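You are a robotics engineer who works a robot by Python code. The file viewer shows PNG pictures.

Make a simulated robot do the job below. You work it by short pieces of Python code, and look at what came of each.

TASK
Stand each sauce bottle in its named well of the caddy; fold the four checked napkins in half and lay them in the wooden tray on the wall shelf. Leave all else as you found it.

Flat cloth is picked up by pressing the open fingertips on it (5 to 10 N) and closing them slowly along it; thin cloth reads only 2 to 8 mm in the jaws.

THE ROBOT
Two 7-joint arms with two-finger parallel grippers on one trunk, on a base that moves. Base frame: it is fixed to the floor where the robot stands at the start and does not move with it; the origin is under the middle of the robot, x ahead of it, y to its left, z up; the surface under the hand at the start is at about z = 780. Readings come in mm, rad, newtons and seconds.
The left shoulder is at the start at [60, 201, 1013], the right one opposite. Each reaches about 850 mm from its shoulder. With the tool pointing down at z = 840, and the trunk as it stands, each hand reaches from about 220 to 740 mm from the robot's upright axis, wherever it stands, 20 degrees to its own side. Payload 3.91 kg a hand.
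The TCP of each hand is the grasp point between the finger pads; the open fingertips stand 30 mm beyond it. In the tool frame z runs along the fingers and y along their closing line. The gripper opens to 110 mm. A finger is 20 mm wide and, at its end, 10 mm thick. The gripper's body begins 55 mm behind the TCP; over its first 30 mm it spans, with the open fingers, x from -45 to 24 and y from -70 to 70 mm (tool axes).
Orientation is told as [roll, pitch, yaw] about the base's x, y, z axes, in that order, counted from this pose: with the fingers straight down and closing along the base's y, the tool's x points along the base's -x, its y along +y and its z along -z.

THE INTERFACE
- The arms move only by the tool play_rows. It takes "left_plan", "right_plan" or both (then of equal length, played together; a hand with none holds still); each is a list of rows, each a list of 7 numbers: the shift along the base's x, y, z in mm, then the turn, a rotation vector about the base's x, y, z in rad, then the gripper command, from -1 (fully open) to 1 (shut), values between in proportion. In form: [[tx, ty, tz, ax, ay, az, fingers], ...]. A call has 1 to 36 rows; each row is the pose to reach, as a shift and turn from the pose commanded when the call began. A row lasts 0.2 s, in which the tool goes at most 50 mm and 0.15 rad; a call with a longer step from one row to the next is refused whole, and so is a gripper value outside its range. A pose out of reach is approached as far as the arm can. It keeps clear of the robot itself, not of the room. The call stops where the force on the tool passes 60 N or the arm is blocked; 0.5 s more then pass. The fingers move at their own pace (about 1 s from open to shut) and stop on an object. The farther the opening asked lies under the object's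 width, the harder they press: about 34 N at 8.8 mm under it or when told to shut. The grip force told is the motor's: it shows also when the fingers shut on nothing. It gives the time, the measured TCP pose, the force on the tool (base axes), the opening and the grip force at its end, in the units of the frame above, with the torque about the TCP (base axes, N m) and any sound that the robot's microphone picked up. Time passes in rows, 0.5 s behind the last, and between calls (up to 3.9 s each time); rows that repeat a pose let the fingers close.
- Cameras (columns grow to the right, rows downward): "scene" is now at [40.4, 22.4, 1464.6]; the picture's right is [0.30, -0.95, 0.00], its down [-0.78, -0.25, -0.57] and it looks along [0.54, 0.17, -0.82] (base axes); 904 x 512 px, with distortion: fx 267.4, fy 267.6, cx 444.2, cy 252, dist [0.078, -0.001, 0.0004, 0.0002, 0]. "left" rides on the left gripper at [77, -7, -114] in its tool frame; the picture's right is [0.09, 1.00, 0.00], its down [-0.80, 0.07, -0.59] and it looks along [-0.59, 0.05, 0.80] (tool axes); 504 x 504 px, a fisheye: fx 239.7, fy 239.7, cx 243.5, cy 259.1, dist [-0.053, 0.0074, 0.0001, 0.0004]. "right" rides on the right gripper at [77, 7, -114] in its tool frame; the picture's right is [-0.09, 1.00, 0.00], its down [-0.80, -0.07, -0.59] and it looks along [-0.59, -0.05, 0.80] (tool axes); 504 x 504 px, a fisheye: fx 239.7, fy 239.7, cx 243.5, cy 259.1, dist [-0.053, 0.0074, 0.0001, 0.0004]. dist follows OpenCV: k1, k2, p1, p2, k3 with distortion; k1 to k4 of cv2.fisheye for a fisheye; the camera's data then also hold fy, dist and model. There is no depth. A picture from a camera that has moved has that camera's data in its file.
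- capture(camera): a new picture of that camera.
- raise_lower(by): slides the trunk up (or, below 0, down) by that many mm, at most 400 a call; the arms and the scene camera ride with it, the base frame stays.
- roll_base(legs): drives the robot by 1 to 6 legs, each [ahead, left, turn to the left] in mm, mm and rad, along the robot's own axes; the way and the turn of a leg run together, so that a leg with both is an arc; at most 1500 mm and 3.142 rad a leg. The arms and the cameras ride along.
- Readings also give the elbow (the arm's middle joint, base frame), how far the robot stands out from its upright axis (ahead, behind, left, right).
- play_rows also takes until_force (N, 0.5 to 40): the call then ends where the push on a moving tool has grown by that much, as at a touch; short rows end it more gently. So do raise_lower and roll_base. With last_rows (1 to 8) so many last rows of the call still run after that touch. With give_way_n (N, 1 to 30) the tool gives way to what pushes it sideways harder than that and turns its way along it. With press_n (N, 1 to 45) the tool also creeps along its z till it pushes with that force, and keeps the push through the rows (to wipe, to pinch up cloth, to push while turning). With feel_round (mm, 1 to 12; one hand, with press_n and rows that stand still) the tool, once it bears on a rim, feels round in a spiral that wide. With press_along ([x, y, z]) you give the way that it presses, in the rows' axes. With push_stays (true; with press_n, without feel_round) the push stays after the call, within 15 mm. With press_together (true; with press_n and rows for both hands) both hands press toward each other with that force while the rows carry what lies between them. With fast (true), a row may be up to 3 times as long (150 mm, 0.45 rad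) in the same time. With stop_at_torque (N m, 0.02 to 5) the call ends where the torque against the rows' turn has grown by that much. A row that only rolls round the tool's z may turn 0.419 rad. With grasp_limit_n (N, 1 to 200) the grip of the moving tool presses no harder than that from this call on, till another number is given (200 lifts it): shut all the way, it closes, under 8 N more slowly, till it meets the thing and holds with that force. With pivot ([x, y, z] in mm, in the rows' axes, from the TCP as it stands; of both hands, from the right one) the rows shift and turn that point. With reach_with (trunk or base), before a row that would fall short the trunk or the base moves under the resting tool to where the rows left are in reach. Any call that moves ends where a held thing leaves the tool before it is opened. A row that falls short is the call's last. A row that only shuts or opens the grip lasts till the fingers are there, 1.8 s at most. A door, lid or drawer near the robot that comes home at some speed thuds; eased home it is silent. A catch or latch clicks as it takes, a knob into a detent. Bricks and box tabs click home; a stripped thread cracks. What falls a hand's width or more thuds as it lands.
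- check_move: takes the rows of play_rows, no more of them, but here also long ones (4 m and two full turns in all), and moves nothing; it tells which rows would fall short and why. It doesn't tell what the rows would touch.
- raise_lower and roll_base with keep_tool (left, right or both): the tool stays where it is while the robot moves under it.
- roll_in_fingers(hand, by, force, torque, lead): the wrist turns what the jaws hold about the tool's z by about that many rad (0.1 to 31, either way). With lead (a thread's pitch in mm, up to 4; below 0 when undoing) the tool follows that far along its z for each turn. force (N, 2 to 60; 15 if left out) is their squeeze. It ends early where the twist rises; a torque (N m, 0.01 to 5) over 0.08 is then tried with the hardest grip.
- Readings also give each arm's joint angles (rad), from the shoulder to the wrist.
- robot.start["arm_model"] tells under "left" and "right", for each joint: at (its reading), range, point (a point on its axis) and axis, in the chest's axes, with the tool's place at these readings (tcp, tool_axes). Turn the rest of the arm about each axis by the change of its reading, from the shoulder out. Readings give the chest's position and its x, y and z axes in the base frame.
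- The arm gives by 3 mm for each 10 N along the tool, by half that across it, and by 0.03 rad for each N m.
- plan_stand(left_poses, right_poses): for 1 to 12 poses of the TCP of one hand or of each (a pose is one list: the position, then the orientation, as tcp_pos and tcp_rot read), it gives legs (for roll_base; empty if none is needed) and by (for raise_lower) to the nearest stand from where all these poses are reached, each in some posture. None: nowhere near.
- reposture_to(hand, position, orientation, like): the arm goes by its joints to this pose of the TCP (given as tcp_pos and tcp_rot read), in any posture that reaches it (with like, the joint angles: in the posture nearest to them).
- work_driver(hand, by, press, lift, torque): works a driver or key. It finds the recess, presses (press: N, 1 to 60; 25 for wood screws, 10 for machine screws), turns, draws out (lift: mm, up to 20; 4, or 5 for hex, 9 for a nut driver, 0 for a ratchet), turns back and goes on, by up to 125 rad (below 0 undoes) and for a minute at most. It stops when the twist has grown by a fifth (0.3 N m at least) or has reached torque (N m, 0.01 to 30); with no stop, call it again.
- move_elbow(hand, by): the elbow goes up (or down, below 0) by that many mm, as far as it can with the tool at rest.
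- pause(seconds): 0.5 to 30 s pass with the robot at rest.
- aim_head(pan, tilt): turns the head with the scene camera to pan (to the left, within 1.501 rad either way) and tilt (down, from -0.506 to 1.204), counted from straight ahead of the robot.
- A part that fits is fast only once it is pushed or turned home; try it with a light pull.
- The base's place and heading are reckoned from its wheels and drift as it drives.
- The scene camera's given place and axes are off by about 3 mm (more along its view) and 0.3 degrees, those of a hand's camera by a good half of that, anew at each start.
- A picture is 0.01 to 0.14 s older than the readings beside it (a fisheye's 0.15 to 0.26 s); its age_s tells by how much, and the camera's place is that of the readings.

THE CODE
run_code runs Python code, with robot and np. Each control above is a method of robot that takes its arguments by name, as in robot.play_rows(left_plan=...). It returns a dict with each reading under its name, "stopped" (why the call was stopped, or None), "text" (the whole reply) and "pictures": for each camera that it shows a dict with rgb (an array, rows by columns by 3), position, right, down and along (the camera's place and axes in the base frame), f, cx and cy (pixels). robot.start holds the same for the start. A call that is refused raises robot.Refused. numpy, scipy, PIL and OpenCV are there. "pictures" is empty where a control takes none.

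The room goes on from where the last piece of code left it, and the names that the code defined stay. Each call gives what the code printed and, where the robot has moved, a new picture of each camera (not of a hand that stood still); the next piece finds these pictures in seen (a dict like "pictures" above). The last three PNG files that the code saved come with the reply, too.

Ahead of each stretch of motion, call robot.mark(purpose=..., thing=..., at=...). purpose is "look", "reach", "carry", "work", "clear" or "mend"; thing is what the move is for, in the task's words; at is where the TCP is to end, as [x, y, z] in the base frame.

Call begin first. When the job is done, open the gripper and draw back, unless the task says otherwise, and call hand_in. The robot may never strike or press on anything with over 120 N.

Request:
begin()

```text
The code runs in /workdir/runs/start0.
t: 0.0
left_tcp_pos: [382.3, 322.3, 1018.6]
left_tcp_rot: [0.0, 0.0, 0.0]
left_ft_force: [0.0, 0.0, 0.0]
left_moment: [0.0, 0.0, 0.0]
left_finger_gap: 109.9
left_grasp_force: 0.0
left_joint angles: [0.089, 0.079, -0.04, 1.808, -0.367, 1.229, -0.009]
left_elbow: [87.0, 319.0, 1329.0]
right_tcp_pos: [361.5, -107.7, 971.8]
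right_tcp_rot: [0.0, 0.0, 0.0]
right_ft_force: [0.0, 0.0, 0.0]
right_moment: [0.0, 0.0, 0.0]
right_finger_gap: 109.9
right_grasp_force: 0.1
right_joint angles: [-0.34, 0.286, 0.126, 1.99, -0.4, 1.063, 0.693]
right_elbow: [150.0, -283.0, 1328.0]
trunk travel left (down, up): [-457.0, 133.0]
robot x, y, heading: [0.7, 0.7, 0.001]
stands out: [430.0, 290.0, 390.0, 350.0]
chest position: [1.3, 0.4, 1012.7]
chest axes: [[1.0, 0.0, -0.0013], [0.0, 1.0, -0.0004], [0.0013, 0.0004, 1.0]]
head pan, tilt: [0.309, 0.963]
at 0 s; pictures: scene, right, left
```

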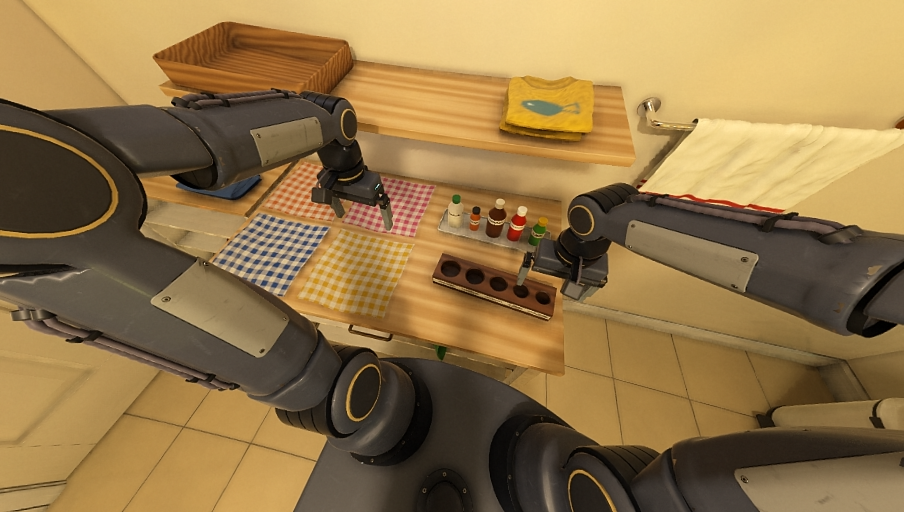

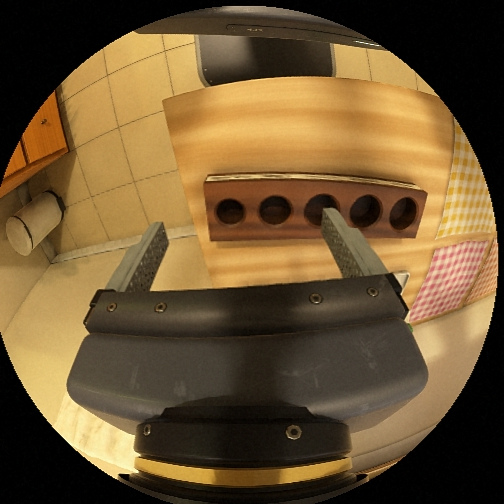

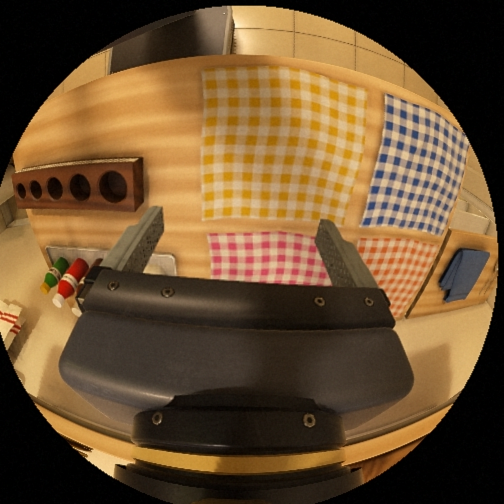

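```python
import cv2, json
from PIL import Image
S=robot.start
print(S.keys())
for k,v in S['pictures'].items():
    print(k,{a:(b if a!='rgb' else b.shape) for a,b in v.items()})
print(S['arm_model'])
def crop(pic,x0,y0,x1,y1,s,name,grid=None):
    im=pic['rgb'] if isinstance(pic,dict) else pic
    c=cv2.resize(im[y0:y1,x0:x1],None,fx=s,fy=s,interpolation=cv2.INTER_CUBIC)
    c=np.ascontiguousarray(c)
    if grid:
        for x in range((x0//grid+1)*grid,x1,grid):
            X=int((x-x0+0.5)*s); cv2.line(c,(X,0),(X,8),(0,255,255),1); cv2.putText(c,str(x),(X-12,20),0,0.38,(0,255,255),1)
        for y in range((y0//grid+1)*grid,y1,grid):
            Y=int((y-y0+0.5)*s); cv2.line(c,(0,Y),(8,Y),(0,255,255),1); cv2.putText(c,str(y),(10,Y+4),0,0.38,(0,255,255),1)
    Image.fromarray(c).save(name)
P=S['pictures']
crop(P['scene'],420,180,580,330,7,'a.png',10)
crop(P['scene'],140,10,460,330,4,'b.png',20)
crop(P['right'],180,150,440,260,5,'c.png',20)
```

```text
dict_keys(['stopped', 'text', 't', 'left_tcp_pos', 'left_tcp_rot', 'left_ft_force', 'left_moment', 'left_finger_gap', 'left_grasp_force', 'left_joint angles', 'left_elbow', 'right_tcp_pos', 'right_tcp_rot', 'right_ft_force', 'right_moment', 'right_finger_gap', 'right_grasp_force', 'right_joint angles', 'right_elbow', 'trunk travel left (down, up)', 'robot x, y, heading', 'stands out', 'chest position', 'chest axes', 'head pan, tilt', 'pictures', 'arm_model'])
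scene {'position': array([  40.4,   22.4, 1464.6]), 'right': array([ 0.3032, -0.9529,  0.    ]), 'down': array([-0.7836, -0.2493, -0.569 ]), 'along': array([ 0.5422,  0.1725, -0.8223]), 'f': 267.4, 'cx': 444.2, 'cy': 252.0, 'fy': 267.6, 'dist': array([ 0.078 , -0.001 ,  0.0004,  0.0002,  0.    ]), 'model': 'radial', 'age_s': 0.019, 'rgb': (512, 904, 3)}
right {'position': array([ 284.3, -101. , 1086.4]), 'right': array([8.700e-02, 9.962e-01, 3.000e-04]), 'down': array([ 0.8001, -0.07  ,  0.5958]), 'along': array([ 0.5936, -0.0516, -0.8032]), 'f': 239.7, 'cx': 243.5, 'cy': 259.1, 'fy': 239.7, 'dist': array([-0.053 ,  0.0074,  0.0001,  0.0004]), 'model': 'fisheye', 'age_s': 0.213, 'rgb': (504, 504, 3)}
left {'position': array([ 304.9,  315.1, 1132.5]), 'right': array([-0.0894,  0.996 , -0.0011]), 'down': array([0.8004, 0.0725, 0.5951]), 'along': array([ 0.5928,  0.0523, -0.8037]), 'f': 239.7, 'cx': 243.5, 'cy': 259.1, 'fy': 239.7, 'dist': array([-0.053 ,  0.0074,  0.0001,  0.0004]), 'model': 'fisheye', 'age_s': 0.247, 'rgb': (504, 504, 3)}
{'left': {'at': [0.08919, 0.07941, -0.03944, 1.80746, -0.36565, 1.22941, -0.00925], 'range': [[-2.25147, 2.25147], [-1.46608, 2.05949], [-2.56563, 2.56563], [0.03491, 2.6529], [-2.86234, 2.86234], [-2.00713, 2.00713], [-3.00197, 3.00197]], 'point': [[58.9, 145.9, -150.8], [58.7, 201.0, 0.4], [66.6, 236.3, 95.1], [84.9, 318.6, 316.2], [179.1, 319.5, 282.9], [379.2, 321.4, 212.3], [379.3, 321.4, 142.3]], 'axis': [[-0.0012, 0.3425, 0.9395], [-0.0885, 0.9358, -0.3413], [-0.0777, -0.3481, -0.9343], [-0.1277, 0.9328, -0.3369], [-0.943, -0.0089, 0.3328], [-0.0093, 1.0, 0.0003], [-0.0022, -0.0003, 1.0]], 'slides': [False, False, False, False, False, False, False], 'tcp': [379.6, 321.5, 7.3], 'tool_axes': [[-1.0, -0.0001, -0.0022], [-0.0001, 1.0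, 0.0003], [0.0022, 0.0003, -1.0]]}, 'right': {'at': [-0.33999, 0.28606, 0.12531, 1.9902, -0.39951, 1.0636, 0.69359], 'range': [[-2.25147, 2.25147], [-1.46608, 2.05949], [-2.56563, 2.56563], [0.03491, 2.6529], [-2.86234, 2.86234], [-2.00713, 2.00713], [-3.00197, 3.00197]], 'point': [[58.9, -146.6, -150.9], [58.7, -201.8, 0.2], [85.5, -226.3, 94.9], [148.2, -283.3, 315.8], [215.5, -227.4, 267.6], [358.4, -108.8, 165.1], [358.6, -108.7, 95.1]], 'axis': [[0.0012, 0.3433, -0.9392], [-0.3339, 0.8855, 0.3232], [0.2648, -0.2409, 0.9337], [-0.4444, 0.8289, 0.3399], [0.6737, 0.5593, -0.483], [-0.6391, 0.7692, -0.0008], [0.0029, 0.0014, -1.0]], 'slides': [False, False, False, False, False, False, False], 'tcp': [359.0, -108.5, -39.9], 'tool_axes': [[-1.0, 0.0003, -0.0029], [0.0003, 1.0, 0.0014], [0.0029, 0.0014, -1.0]]}}
at 0 s; pictures: a.png, b.png, c.png
```

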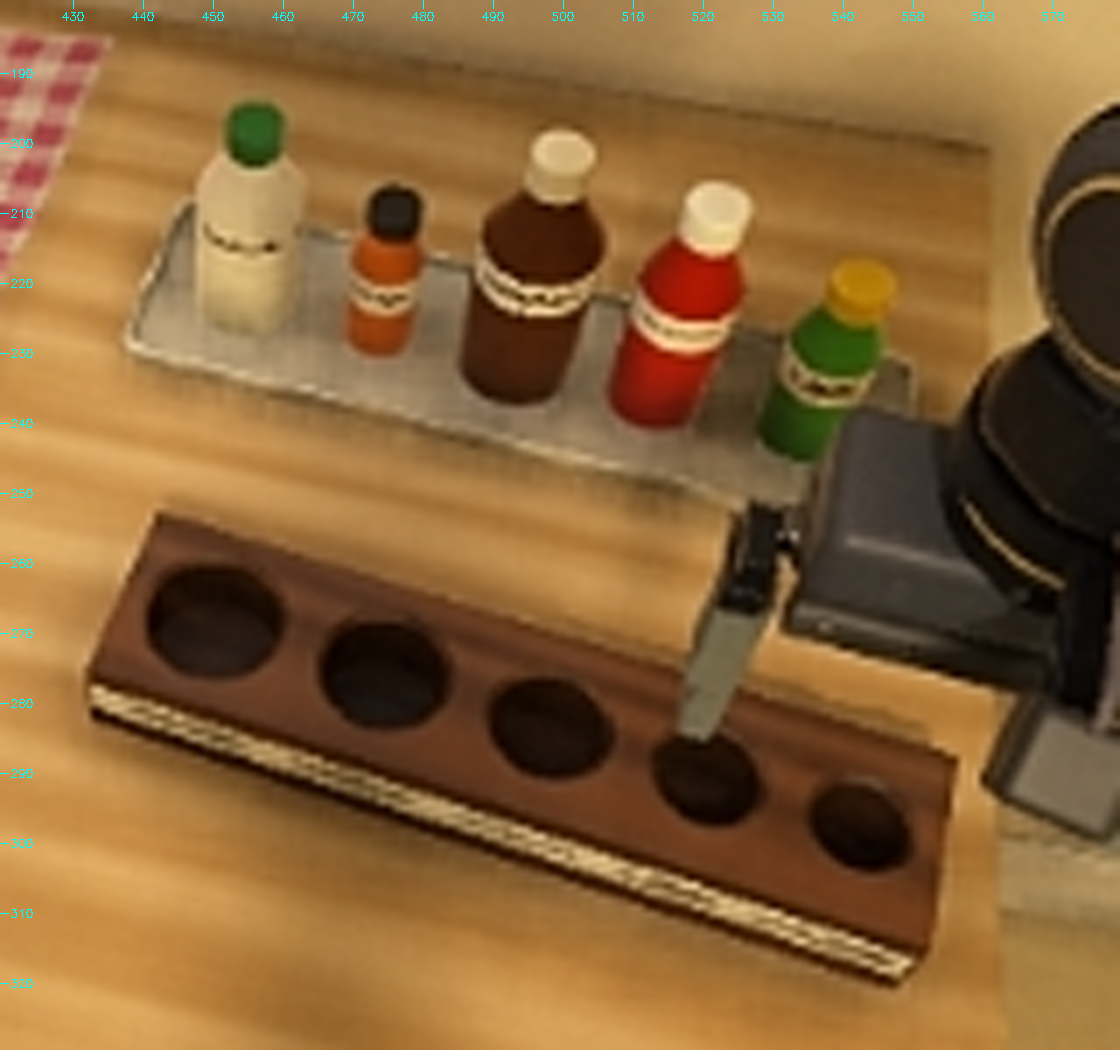

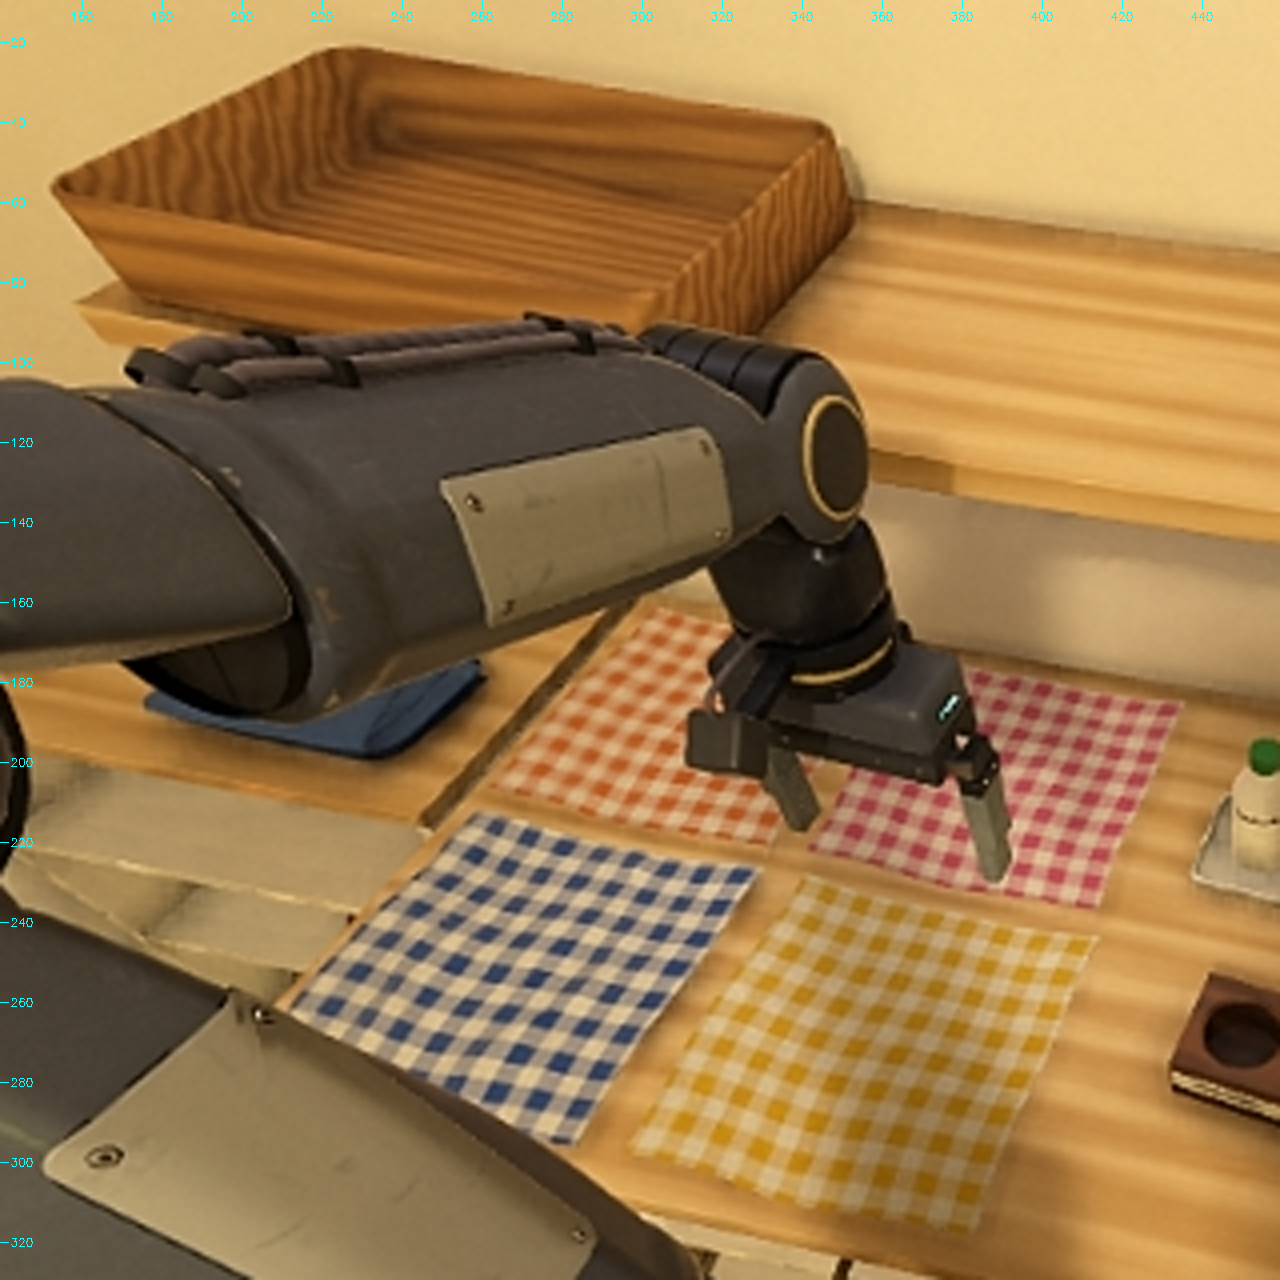

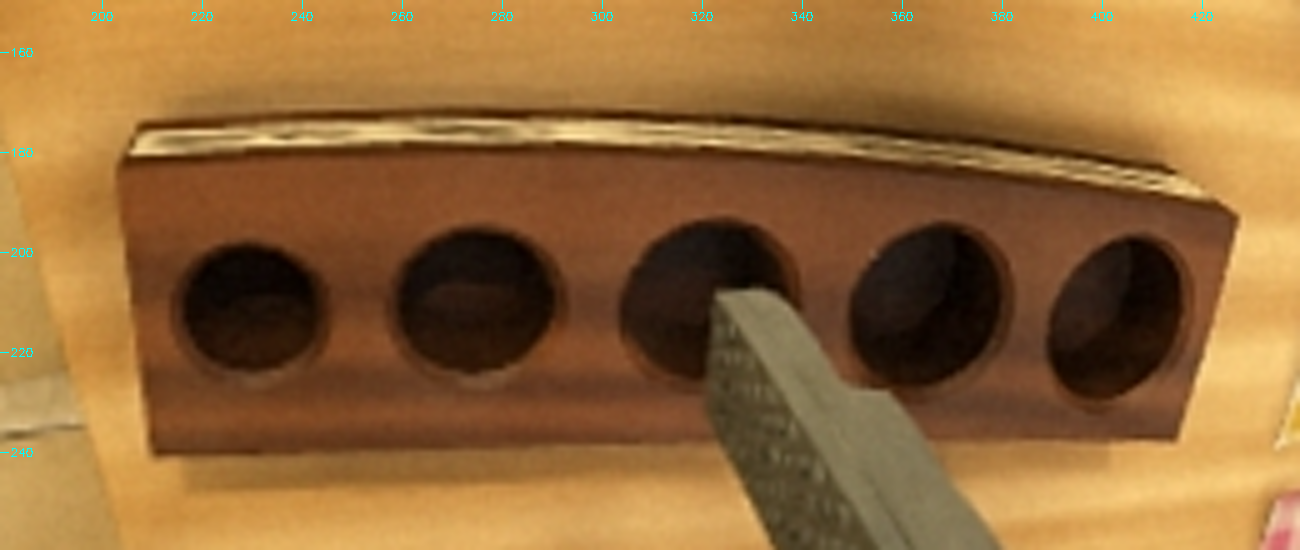

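```python
from scipy.spatial.transform import Rotation as Rot
def camR(p): return np.array([p['right'],p['down'],p['along']],float)
def proj(p,X):
    X=np.asarray(X,float).reshape(-1,3)
    c=(X-p['position'])@camR(p).T
    d=p['dist']
    if p['model']=='fisheye':
        r=np.hypot(c[:,0],c[:,1]); th=np.arctan2(r,c[:,2])
        thd=th*(1+d[0]*th**2+d[1]*th**4+d[2]*th**6+d[3]*th**8)
        s=thd/np.maximum(r,1e-9)
        return np.stack([p['f']*c[:,0]*s+p['cx'],p['fy']*c[:,1]*s+p['cy']],1)
    z=np.maximum(c[:,2],1e-6)
    x=c[:,0]/z;y=c[:,1]/z;r2=x*x+y*y
    k=1+d[0]*r2+d[1]*r2**2+d[4]*r2**3
    xd=x*k+2*d[2]*x*y+d[3]*(r2+2*x*x); yd=y*k+d[2]*(r2+2*y*y)+2*d[3]*x*y
    o=np.stack([p['f']*xd+p['cx'],p['fy']*yd+p['cy']],1)
    o[(r2>9)]=-1000
    return o
def ray(p,uv):
    uv=np.asarray(uv,float).reshape(-1,2); d=p['dist']
    xd=(uv[:,0]-p['cx'])/p['f']; yd=(uv[:,1]-p['cy'])/p['fy']
    if p['model']=='fisheye':
        thd=np.hypot(xd,yd); th=thd.copy()
        for _ in range(30): th=thd/(1+d[0]*th**2+d[1]*th**4+d[2]*th**6+d[3]*th**8)
        s=np.sin(th)/np.maximum(thd,1e-9)
        c=np.stack([xd*s,yd*s,np.cos(th)],1)
    else:
        x=xd.copy();y=yd.copy()
        for _ in range(60):
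            r2=x*x+y*y;k=1+d[0]*r2+d[1]*r2**2+d[4]*r2**3
            x=(xd-2*d[2]*x*y-d[3]*(r2+2*x*x))/k; y=(yd-d[2]*(r2+2*y*y)-2*d[3]*x*y)/k
        c=np.stack([x,y,np.ones_like(x)],1); c/=np.linalg.norm(c,axis=1,keepdims=True)
    return c@camR(p)
def onz(p,uv,z):
    r=ray(p,uv); t=(z-p['position'][2])/r[:,2]
    return p['position']+r*t[:,None]
def onx(p,uv,x):
    r=ray(p,uv); t=(x-p['position'][0])/r[:,0]
    return p['position']+r*t[:,None]
def tri(*obs):
    A=np.zeros((3,3));b=np.zeros(3);L=[]
    for p,uv in obs:
        r=ray(p,uv)[0];M=np.eye(3)-np.outer(r,r);A+=M;b+=M@p['position'];L.append((M,p['position']))
    X=np.linalg.solve(A,b)
    return X.round(1),[round(float(np.linalg.norm(M@(X-o))),1) for M,o in L]
def ortho(p,z,x0,x1,y0,y1,s,name=None,grid=50):
    # up = +x, left = +y
    H=int((x1-x0)*s);W=int((y1-y0)*s)
    xs=x1-(np.arange(H)+.5)/s; ys=y1-(np.arange(W)+.5)/s
    X,Y=np.meshgrid(xs,ys,indexing='ij')
    uv=proj(p,np.stack([X.ravel(),Y.ravel(),np.full(X.size,z)],1)).astype(np.float32).reshape(H,W,2)
    im=cv2.remap(p['rgb'],uv[...,0],uv[...,1],cv2.INTER_CUBIC)
    if grid:
        ov=im.copy()
        for x in range(int(np.ceil(x0/grid))*grid,int(x1),grid):
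            r=int((x1-x)*s); cv2.line(ov,(0,r),(W,r),(0,255,255),1); cv2.putText(im,str(x),(2,r-2),0,0.42,(0,255,255),1);cv2.putText(ov,str(x),(2,r-2),0,0.42,(0,255,255),1)
        for y in range(int(np.ceil(y0/grid))*grid,int(y1),grid):
            c=int((y1-y)*s); cv2.line(ov,(c,0),(c,H),(0,255,255),1); cv2.putText(im,str(y),(c+2,12),0,0.42,(0,255,255),1);cv2.putText(ov,str(y),(c+2,12),0,0.42,(0,255,255),1)
        im=cv2.addWeighted(im,0.65,ov,0.35,0)
    if name: Image.fromarray(im).save(name)
    return im
np.set_printoptions(suppress=True,precision=1,linewidth=160)
ortho(P['scene'],780,200,900,-300,900,1.2,'a.png')
ortho(P['left'],780,200,900,-300,900,1.2,'b.png')
ortho(P['right'],780,200,900,-300,900,1.2,'c.png');
```

```text
at 0 s; pictures: a.png, b.png, c.png
```

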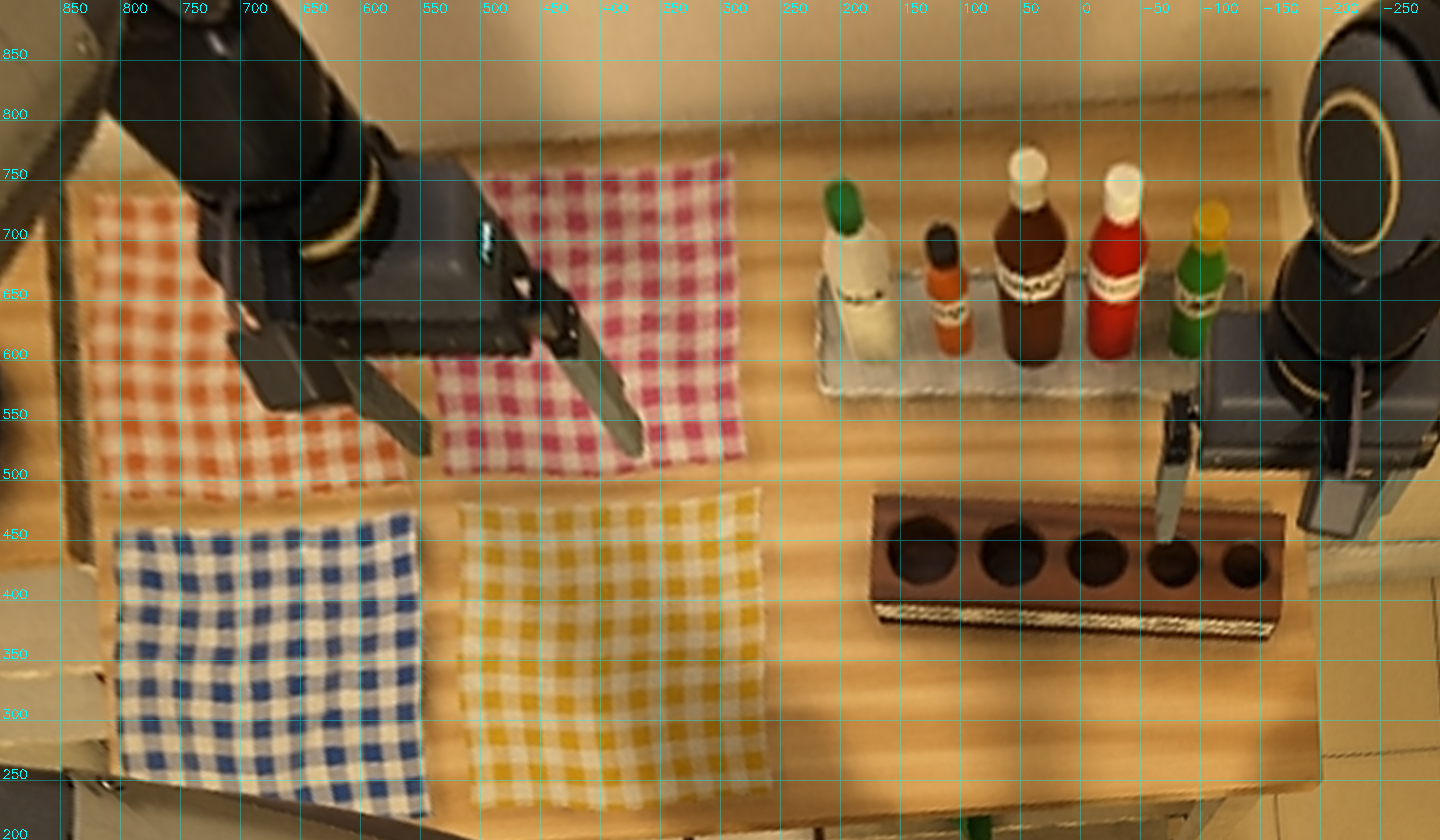

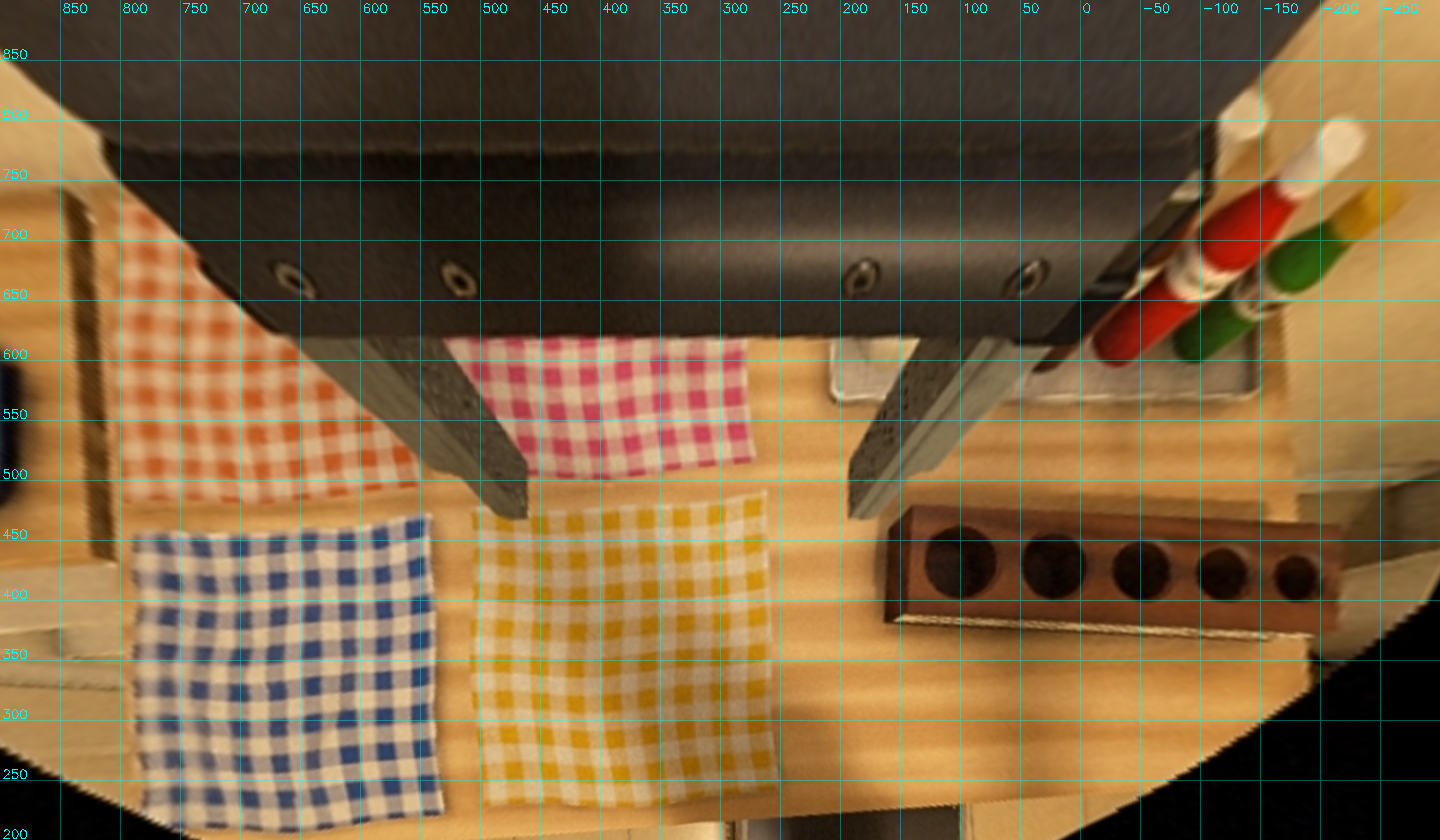

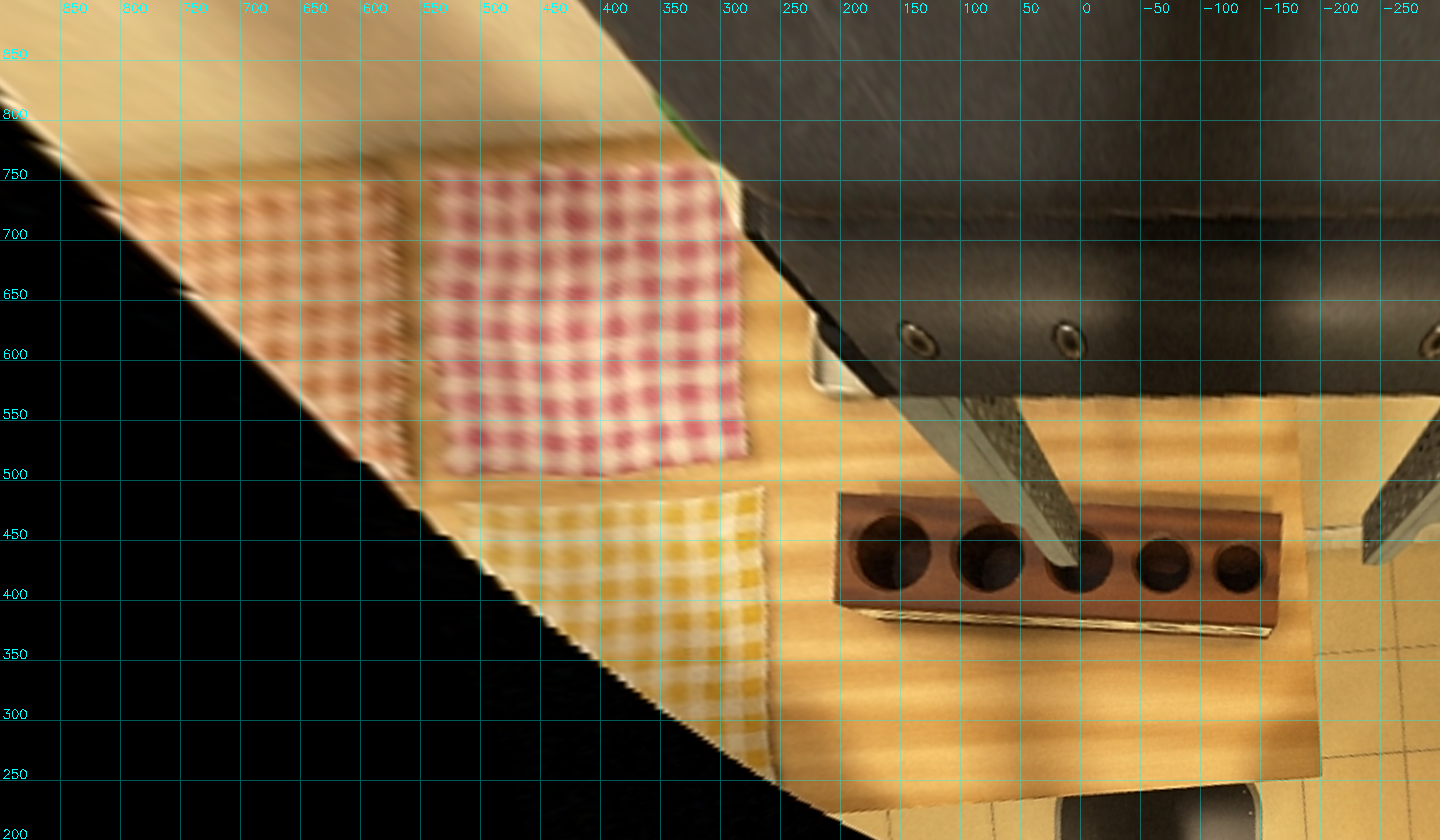

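```python
crop(P['scene'],480,50,680,200,6,'a.png',10)
crop(P['left'],0,150,200,350,5,'b.png',10)
crop(P['left'],0,330,504,504,2.6,'c.png',20)
sc=P['scene']
print(onz(sc,[[561,201],[450,186.5],[564,375],[299,157]],780))
```

```text
[[ 824.2 -159.3  780. ]
 [ 781.2  235.4  780. ]
 [ 246.9 -202.1  780. ]
 [ 753.8  854.1  780. ]]
at 0 s; pictures: a.png, b.png, c.png
```

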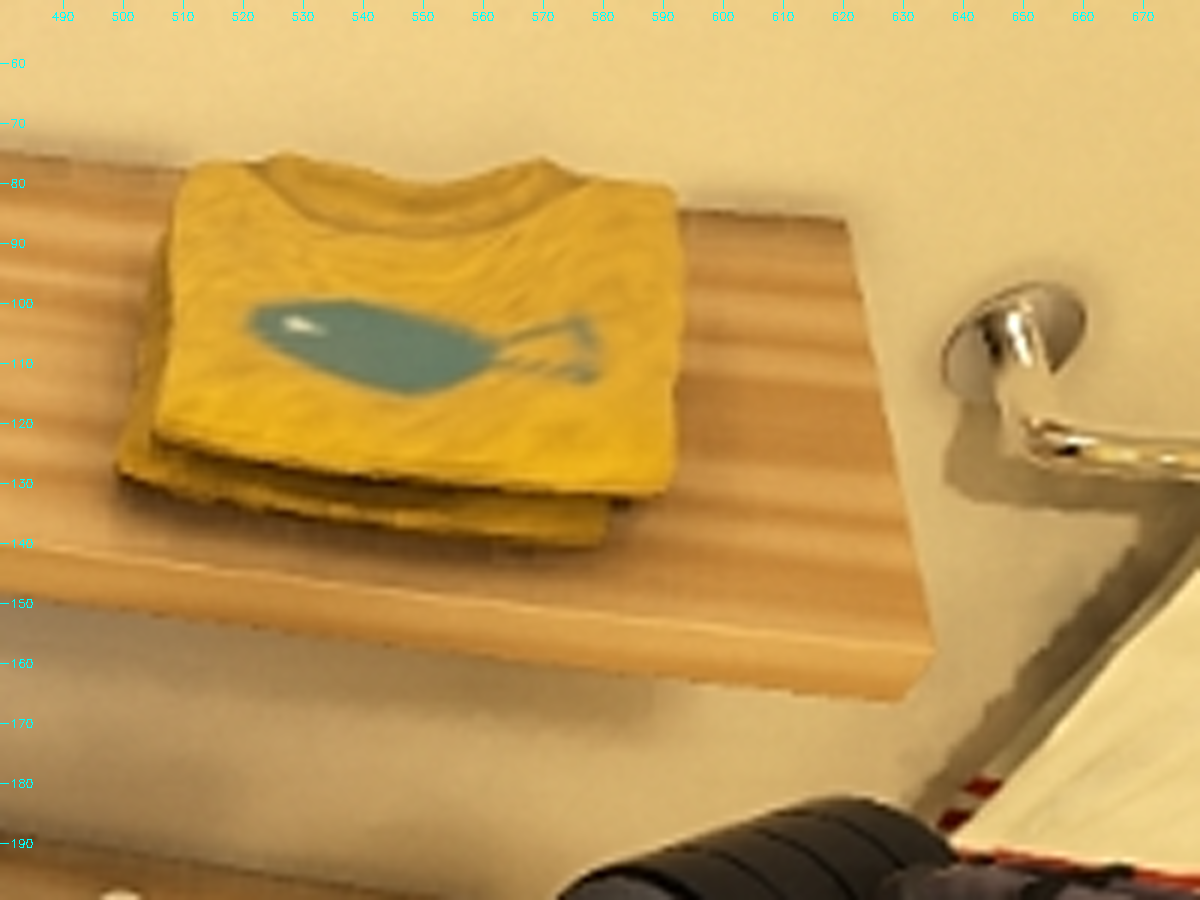

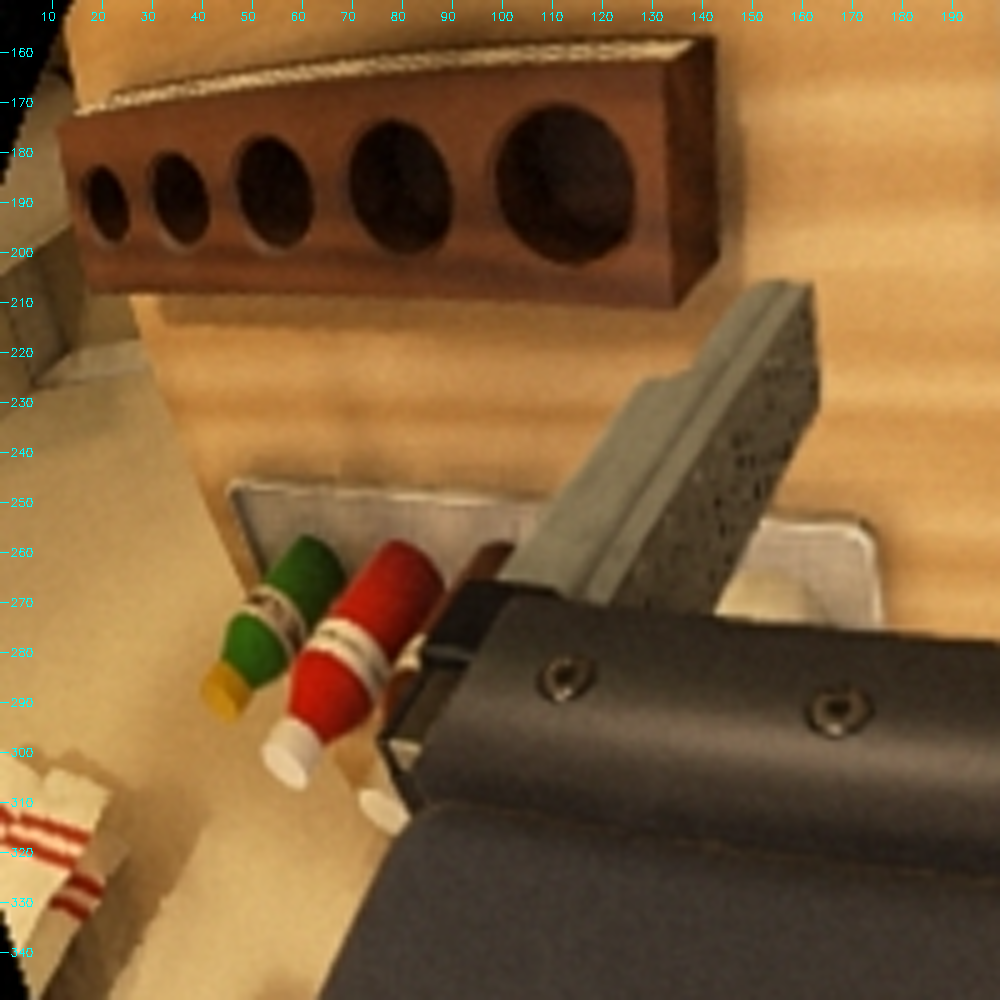

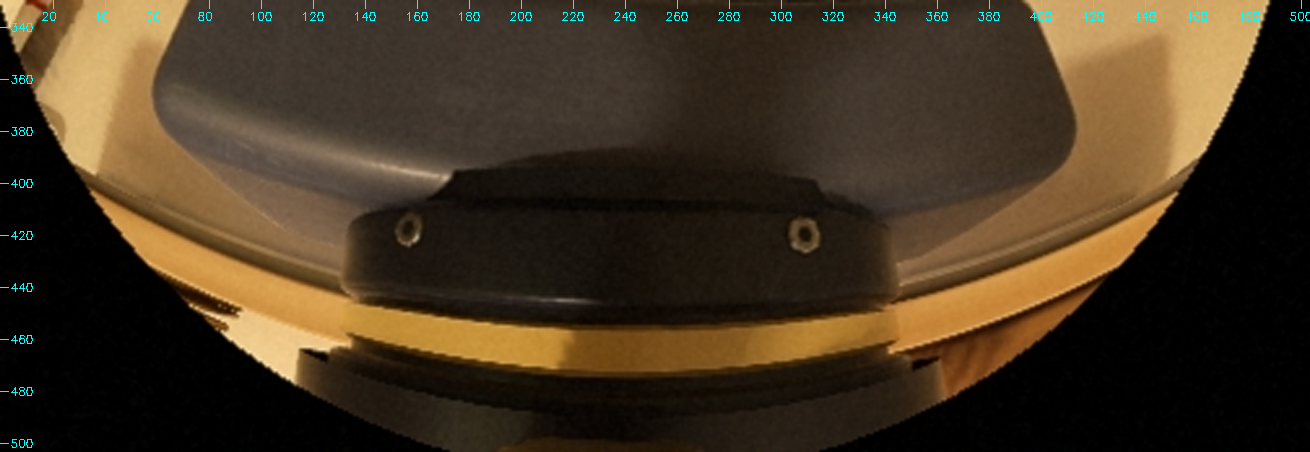

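```python
lc=P['left'];rc=P['right']
# wall plane
a=np.array([824.2,-159.3]);b=np.array([753.8,854.1]);u=(b-a)/np.linalg.norm(b-a);n=np.array([u[1],-u[0]])
print('u',u.round(4).tolist(),n.round(4).tolist())
def onwall(p,uv,off=0):
    r=ray(p,uv);t=((a-p['position'][:2])@n+off)/(r[:,:2]@n)
    return p['position']+r*t[:,None]
print('shelf back',onwall(sc,[[620.5,86],[480,74.5],[354,60]]))
for z in (1150,1170,1190):
    print(z,onz(sc,[[635,157.5],[480,140.5],[158.5,85],[620.5,86],[354,60]],z))
print('ket cap',tri((sc,[522.3,209]),(lc,[56.5,303])))
print('lime cap',tri((sc,[542.8,220]),(lc,[43.5,290])))
print('brown cap',tri((sc,[499.8,201]),(lc,[75.5,311.5])))
print('caddy corners')
print(tri((sc,[441.7,252.3]),(lc,[134,211]),(rc,[414.5,237])))
print(tri((sc,[556,288]),(lc,[17,207.5]),(rc,[209.5,240])))
print(tri((sc,[431.5,275]),(lc,[132,162.5]),(rc,[427,192])))
print(tri((sc,[552,314.5]),(lc,[11,175]),(rc,[203,182])))
# shelf front edge from left camera
print(ray(lc,[[36,400],[130,445],[345,445],[452,403],[130,460],[345,461]]).round(3).tolist())
```

```text
u [-0.0693, 0.9976] [0.9976, 0.0693]
shelf back [[ 824.2 -158.8 1143.6]
 [ 801.4  169.2 1144.2]
 [ 777.6  511.3 1141.2]]
1150 [[ 547.  -174.3 1150. ]
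 [ 523.8  102.2 1150. ]
 [ 477.9  807.1 1150. ]
 [ 808.5 -155.2 1150. ]
 [ 757.6  498.1 1150. ]]
1170 [[ 514.7 -161.8 1170. ]
 [ 493.    97.1 1170. ]
 [ 450.1  757.2 1170. ]
 [ 759.7 -143.9 1170. ]
 [ 712.   467.8 1170. ]]
1190 [[ 482.5 -149.3 1190. ]
 [ 462.3   92.  1190. ]
 [ 422.3  707.3 1190. ]
 [ 710.9 -132.6 1190. ]
 [ 666.4  437.6 1190. ]]
ket cap (array([613.2, -26.3, 907.2]), [1.7, 1.7])
lime cap (array([613.2, -89.7, 881.9]), [1.8, 1.8])
brown cap (array([608.9,  39.1, 921. ]), [3.3, 3.3])
caddy corners
(array([459.2, 160.8, 822.3]), [3.0, 2.1, 2.0])
(array([ 443.8, -159.3,  821. ]), [0.5, 1.8, 1.4])
(array([380.5, 164.9, 821.1]), [2.5, 1.4, 1.7])
(array([ 366.8, -155.6,  818.4]), [0.7, 0.2, 0.7])
[[0.734, -0.676, -0.062], [0.939, -0.341, -0.056], [0.884, 0.462, -0.072], [0.603, 0.797, -0.05], [0.943, -0.333, 0.011], [0.89, 0.456, -0.001]]
at 0 s; pictures: none, as the robot has not moved
```

```python
from scipy.interpolate import PchipInterpolator, CubicSpline
from scipy.ndimage import gaussian_filter1d
R0=np.diag([-1.,1,-1])
last={k:v for k,v in S.items()}
def E(r,p,y): return Rot.from_euler('xyz',[r,p,y],degrees=True)
def pose(h):
    return np.array(last[h+'_tcp_pos'],float),Rot.from_euler('xyz',last[h+'_tcp_rot'])
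def g_of(mm): return float(np.clip(1-2*mm/110,-1,1))
grip={'left':-1.0,'right':-1.0}
def dense(h,wps,sm=0.06,start=None):
    # wps: list of (pos,Rot or None,grip or None); returns dense path vs. 'length'
    p0,r0=start if start else pose(h)
    Pn=[p0];Rn=[np.zeros(3)];G=[grip[h]]
    for p,r,g in wps:
        Pn.append(Pn[-1] if p is None else np.array(p,float)); Rn.append(Rn[-1] if r is None else (r*r0.inv()).as_rotvec()); G.append(G[-1] if g is None else g)
    return np.c_[np.array(Pn)-p0,np.array(Rn),G]
def plan(W,v=30,w=0.11,sm=20,n=None,ease=True):
    # W: dict hand-> waypoint array (same count); corners rounded over ~sm mm
    hs=list(W);K=len(W[hs[0]])
    seg=np.zeros(K-1)
    for h in hs:
        d=np.diff(W[h],axis=0)
        seg=np.maximum(seg,np.maximum(np.linalg.norm(d[:,:3],axis=1),np.linalg.norm(d[:,3:6],axis=1)*v/w))
    seg=np.maximum(seg,0.5);s=np.r_[0,np.cumsum(seg)];L=s[-1]
    N=int(L*2)+2;ss=np.linspace(0,L,N);out={}
    if n is None: n=int(np.ceil(L/v))+(2 if ease else 0)
    n=min(max(n,1),36)
    t=np.arange(1,n+1)/n
    if ease and n>3:
        tt=np.linspace(0,1,1001);ra=min(2.0/n,0.5);vel=np.minimum(1,np.minimum(tt,1-tt)/ra);c=np.cumsum(vel);c=(c-c[0])/(c[-1]-c[0]);t=np.interp(t,tt,c)
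    for h in hs:
        D=np.stack([np.interp(ss,s,W[h][:,k]) for k in range(7)],1)
        if sm and K>2:
            sg=sm/(L/(N-1));pad=min(N-1,int(4*sg)+1)
            ext=np.r_[2*D[0]-D[pad:0:-1],D,2*D[-1]-D[-2:-pad-2:-1]]
            D2=gaussian_filter1d(ext,sg,axis=0,mode='nearest')[pad:pad+N]
            D2[:,6]=D[:,6];D2[-1]=D[-1];D=D2
        rows=np.stack([np.interp(t*L,ss,D[:,k]) for k in range(7)],1)
        rows[:,6]=np.clip(rows[:,6],-1,1);out[h]=rows
    return out
def show(r):
    s='t=%.1f stopped=%s'%(r['t'],r['stopped'])
    for h in('left','right'):
        if h+'_tcp_pos' in r:
            s+='\n %s p=%s rpy=%s F=%s M=%s gap=%s gf=%s elbow=%s'%(h,r[h+'_tcp_pos'],np.degrees(r[h+'_tcp_rot']).round(1).tolist(),r.get(h+'_ft_force'),r.get(h+'_moment'),r.get(h+'_finger_gap'),r.get(h+'_grasp_force'),r.get(h+'_elbow'))
    print(s)
    for l in r['text'].split('\n'):
        if not any(l.startswith(k) for k in('left_','right_','t:','chest axes','stands','head','trunk','robot x','chest')): print('  |',l)
def upd(r,quiet=False):
    last.update(r)
    if not quiet: show(r)
    return r
def play(rows,quiet=False,**kw):
    r=robot.play_rows(**{h+'_plan':np.asarray(x).tolist() for h,x in rows.items()},**kw)
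    for h in rows: grip[h]=float(np.asarray(rows[h])[-1][6])
    return upd(r,quiet)
def mk(v=30,w=0.11,sm=20,n=None,ease=True,**hw):
    return plan({h:dense(h,x) for h,x in hw.items()},v,w,sm,n,ease)
def chk(rows):
    r=robot.check_move(**{h+'_plan':np.asarray(x).tolist() for h,x in rows.items()});print(r['text']);return r
T45=E(0,-45,0)
rows=mk(right=[([395,-15,885],T45,g_of(50))])
print(rows['right'].round(2).tolist())
r=chk(rows);print(r.keys())
for tgt in ([600,-90,885],[600,166,915]):
    chk({'right':dense('right',[([395,-15,885],T45,0),(tgt,None,None)])[1:]})
```

```text
[[1.06, 2.93, -2.74, 0.0, -0.02, 0.0, -0.97], [4.21, 11.65, -10.9, 0.0, -0.1, 0.0, -0.86], [8.4, 23.23, -21.75, 0.0, -0.2, 0.0, -0.73], [12.58, 34.82, -32.6, 0.0, -0.3, 0.0, -0.59], [16.77, 46.41, -43.45, 0.0, -0.39, 0.0, -0.45], [20.96, 58.0, -54.3, 0.0, -0.49, 0.0, -0.32], [25.15, 69.58, -65.15, 0.0, -0.59, 0.0, -0.18], [29.33, 81.17, -76.0, 0.0, -0.69, 0.0, -0.04], [32.46, 89.83, -84.11, 0.0, -0.76, 0.0, 0.06], [33.5, 92.7, -86.8, 0.0, -0.79, 0.0, 0.09]]
every row is in reach
dict_keys(['stopped', 'text', 'every row is in reach', 'pictures'])
every row is in reach
every row is in reach
at 0 s; pictures: scene
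```

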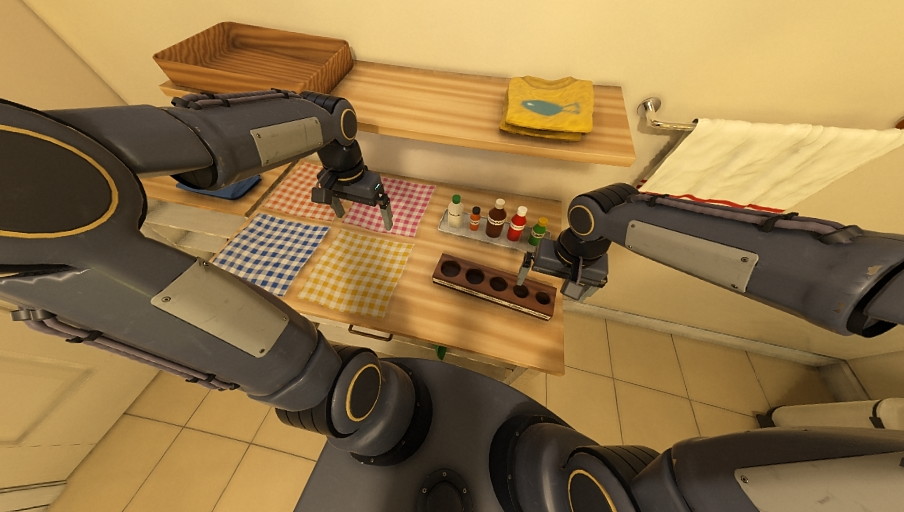

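```python
robot.mark(purpose='reach',thing='sauce bottles (reading the well names on the way in)',at=[395,-15,885])
r=play(rows)
R1=robot.capture(camera='right')['pictures']['right']
S1=robot.capture(camera='scene')['pictures']['scene']
def pinhole(p,target,fov,W,H,name=None,up=(0,0,1)):
    a=np.array(target,float)-p['position'];a/=np.linalg.norm(a);rt=np.cross(a,up);rt/=np.linalg.norm(rt);dn=np.cross(a,rt)
    f=W/2/np.tan(np.radians(fov/2));U,V=np.meshgrid(np.arange(W)-W/2,np.arange(H)-H/2)
    X=p['position']+(a*f+U[...,None]*rt+V[...,None]*dn).reshape(-1,3)
    uv=proj(p,X).astype(np.float32).reshape(H,W,2);im=cv2.remap(p['rgb'],uv[...,0],uv[...,1],cv2.INTER_CUBIC)
    if name: Image.fromarray(im).save(name)
    return im
def planeview(p,o,eu,ev,ur,vr,s,name=None,grid=10):
    # picture on the plane o+u*eu+v*ev ; right=+u, up=+v
    W=int((ur[1]-ur[0])*s);H=int((vr[1]-vr[0])*s)
    U,V=np.meshgrid(ur[0]+(np.arange(W)+.5)/s,vr[1]-(np.arange(H)+.5)/s)
    X=np.array(o,float)+U[...,None]*np.array(eu,float)+V[...,None]*np.array(ev,float)
    uv=proj(p,X.reshape(-1,3)).astype(np.float32).reshape(H,W,2);im=cv2.remap(p['rgb'],uv[...,0],uv[...,1],cv2.INTER_CUBIC)
    if grid:
        for x in range(int(np.ceil(ur[0]/grid))*grid,int(ur[1]),grid):
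            c=int((x-ur[0])*s);cv2.line(im,(c,0),(c,7),(0,255,255),1);cv2.putText(im,str(x),(c-10,18),0,0.35,(0,255,255),1)
        for y in range(int(np.ceil(vr[0]/grid))*grid,int(vr[1]),grid):
            c=int((vr[1]-y)*s);cv2.line(im,(0,c),(7,c),(0,255,255),1);cv2.putText(im,str(y),(9,c+4),0,0.35,(0,255,255),1)
    if name: Image.fromarray(im).save(name)
    return im
e=np.array([366.8-380.5,-155.6-164.9,0]);e/=np.linalg.norm(e)
planeview(R1,[373.6,4.6,0],e,[0,0,1],(-175,175),(765,850),4.3,'a.png',20)
planeview(R1,[613,0,0],[0,-1,0],[0,0,1],(-230,150),(760,950),3.8,'b.png',20);
```

```text
t=3.5 stopped=None
 left p=[382.3, 322.9, 1018.7] rpy=[-0.1, 0.1, 0.0] F=[-0.1, -0.1, 0.0] M=[0.0, -0.02, 0.0] gap=109.9 gf=0.2 elbow=[87.0, 319.0, 1329.0]
 right p=[394.0, -15.8, 885.8] rpy=[0.2, -45.2, 0.0] F=[0.2, -0.6, 0.3] M=[0.07, 0.02, 0.07] gap=49.0 gf=0.1 elbow=[195.0, -134.0, 1315.0]
  | right joints allow a turn about the tool's z of: [0.524, -4.189]
at 4 s; pictures: scene, right, a.png, b.png
```

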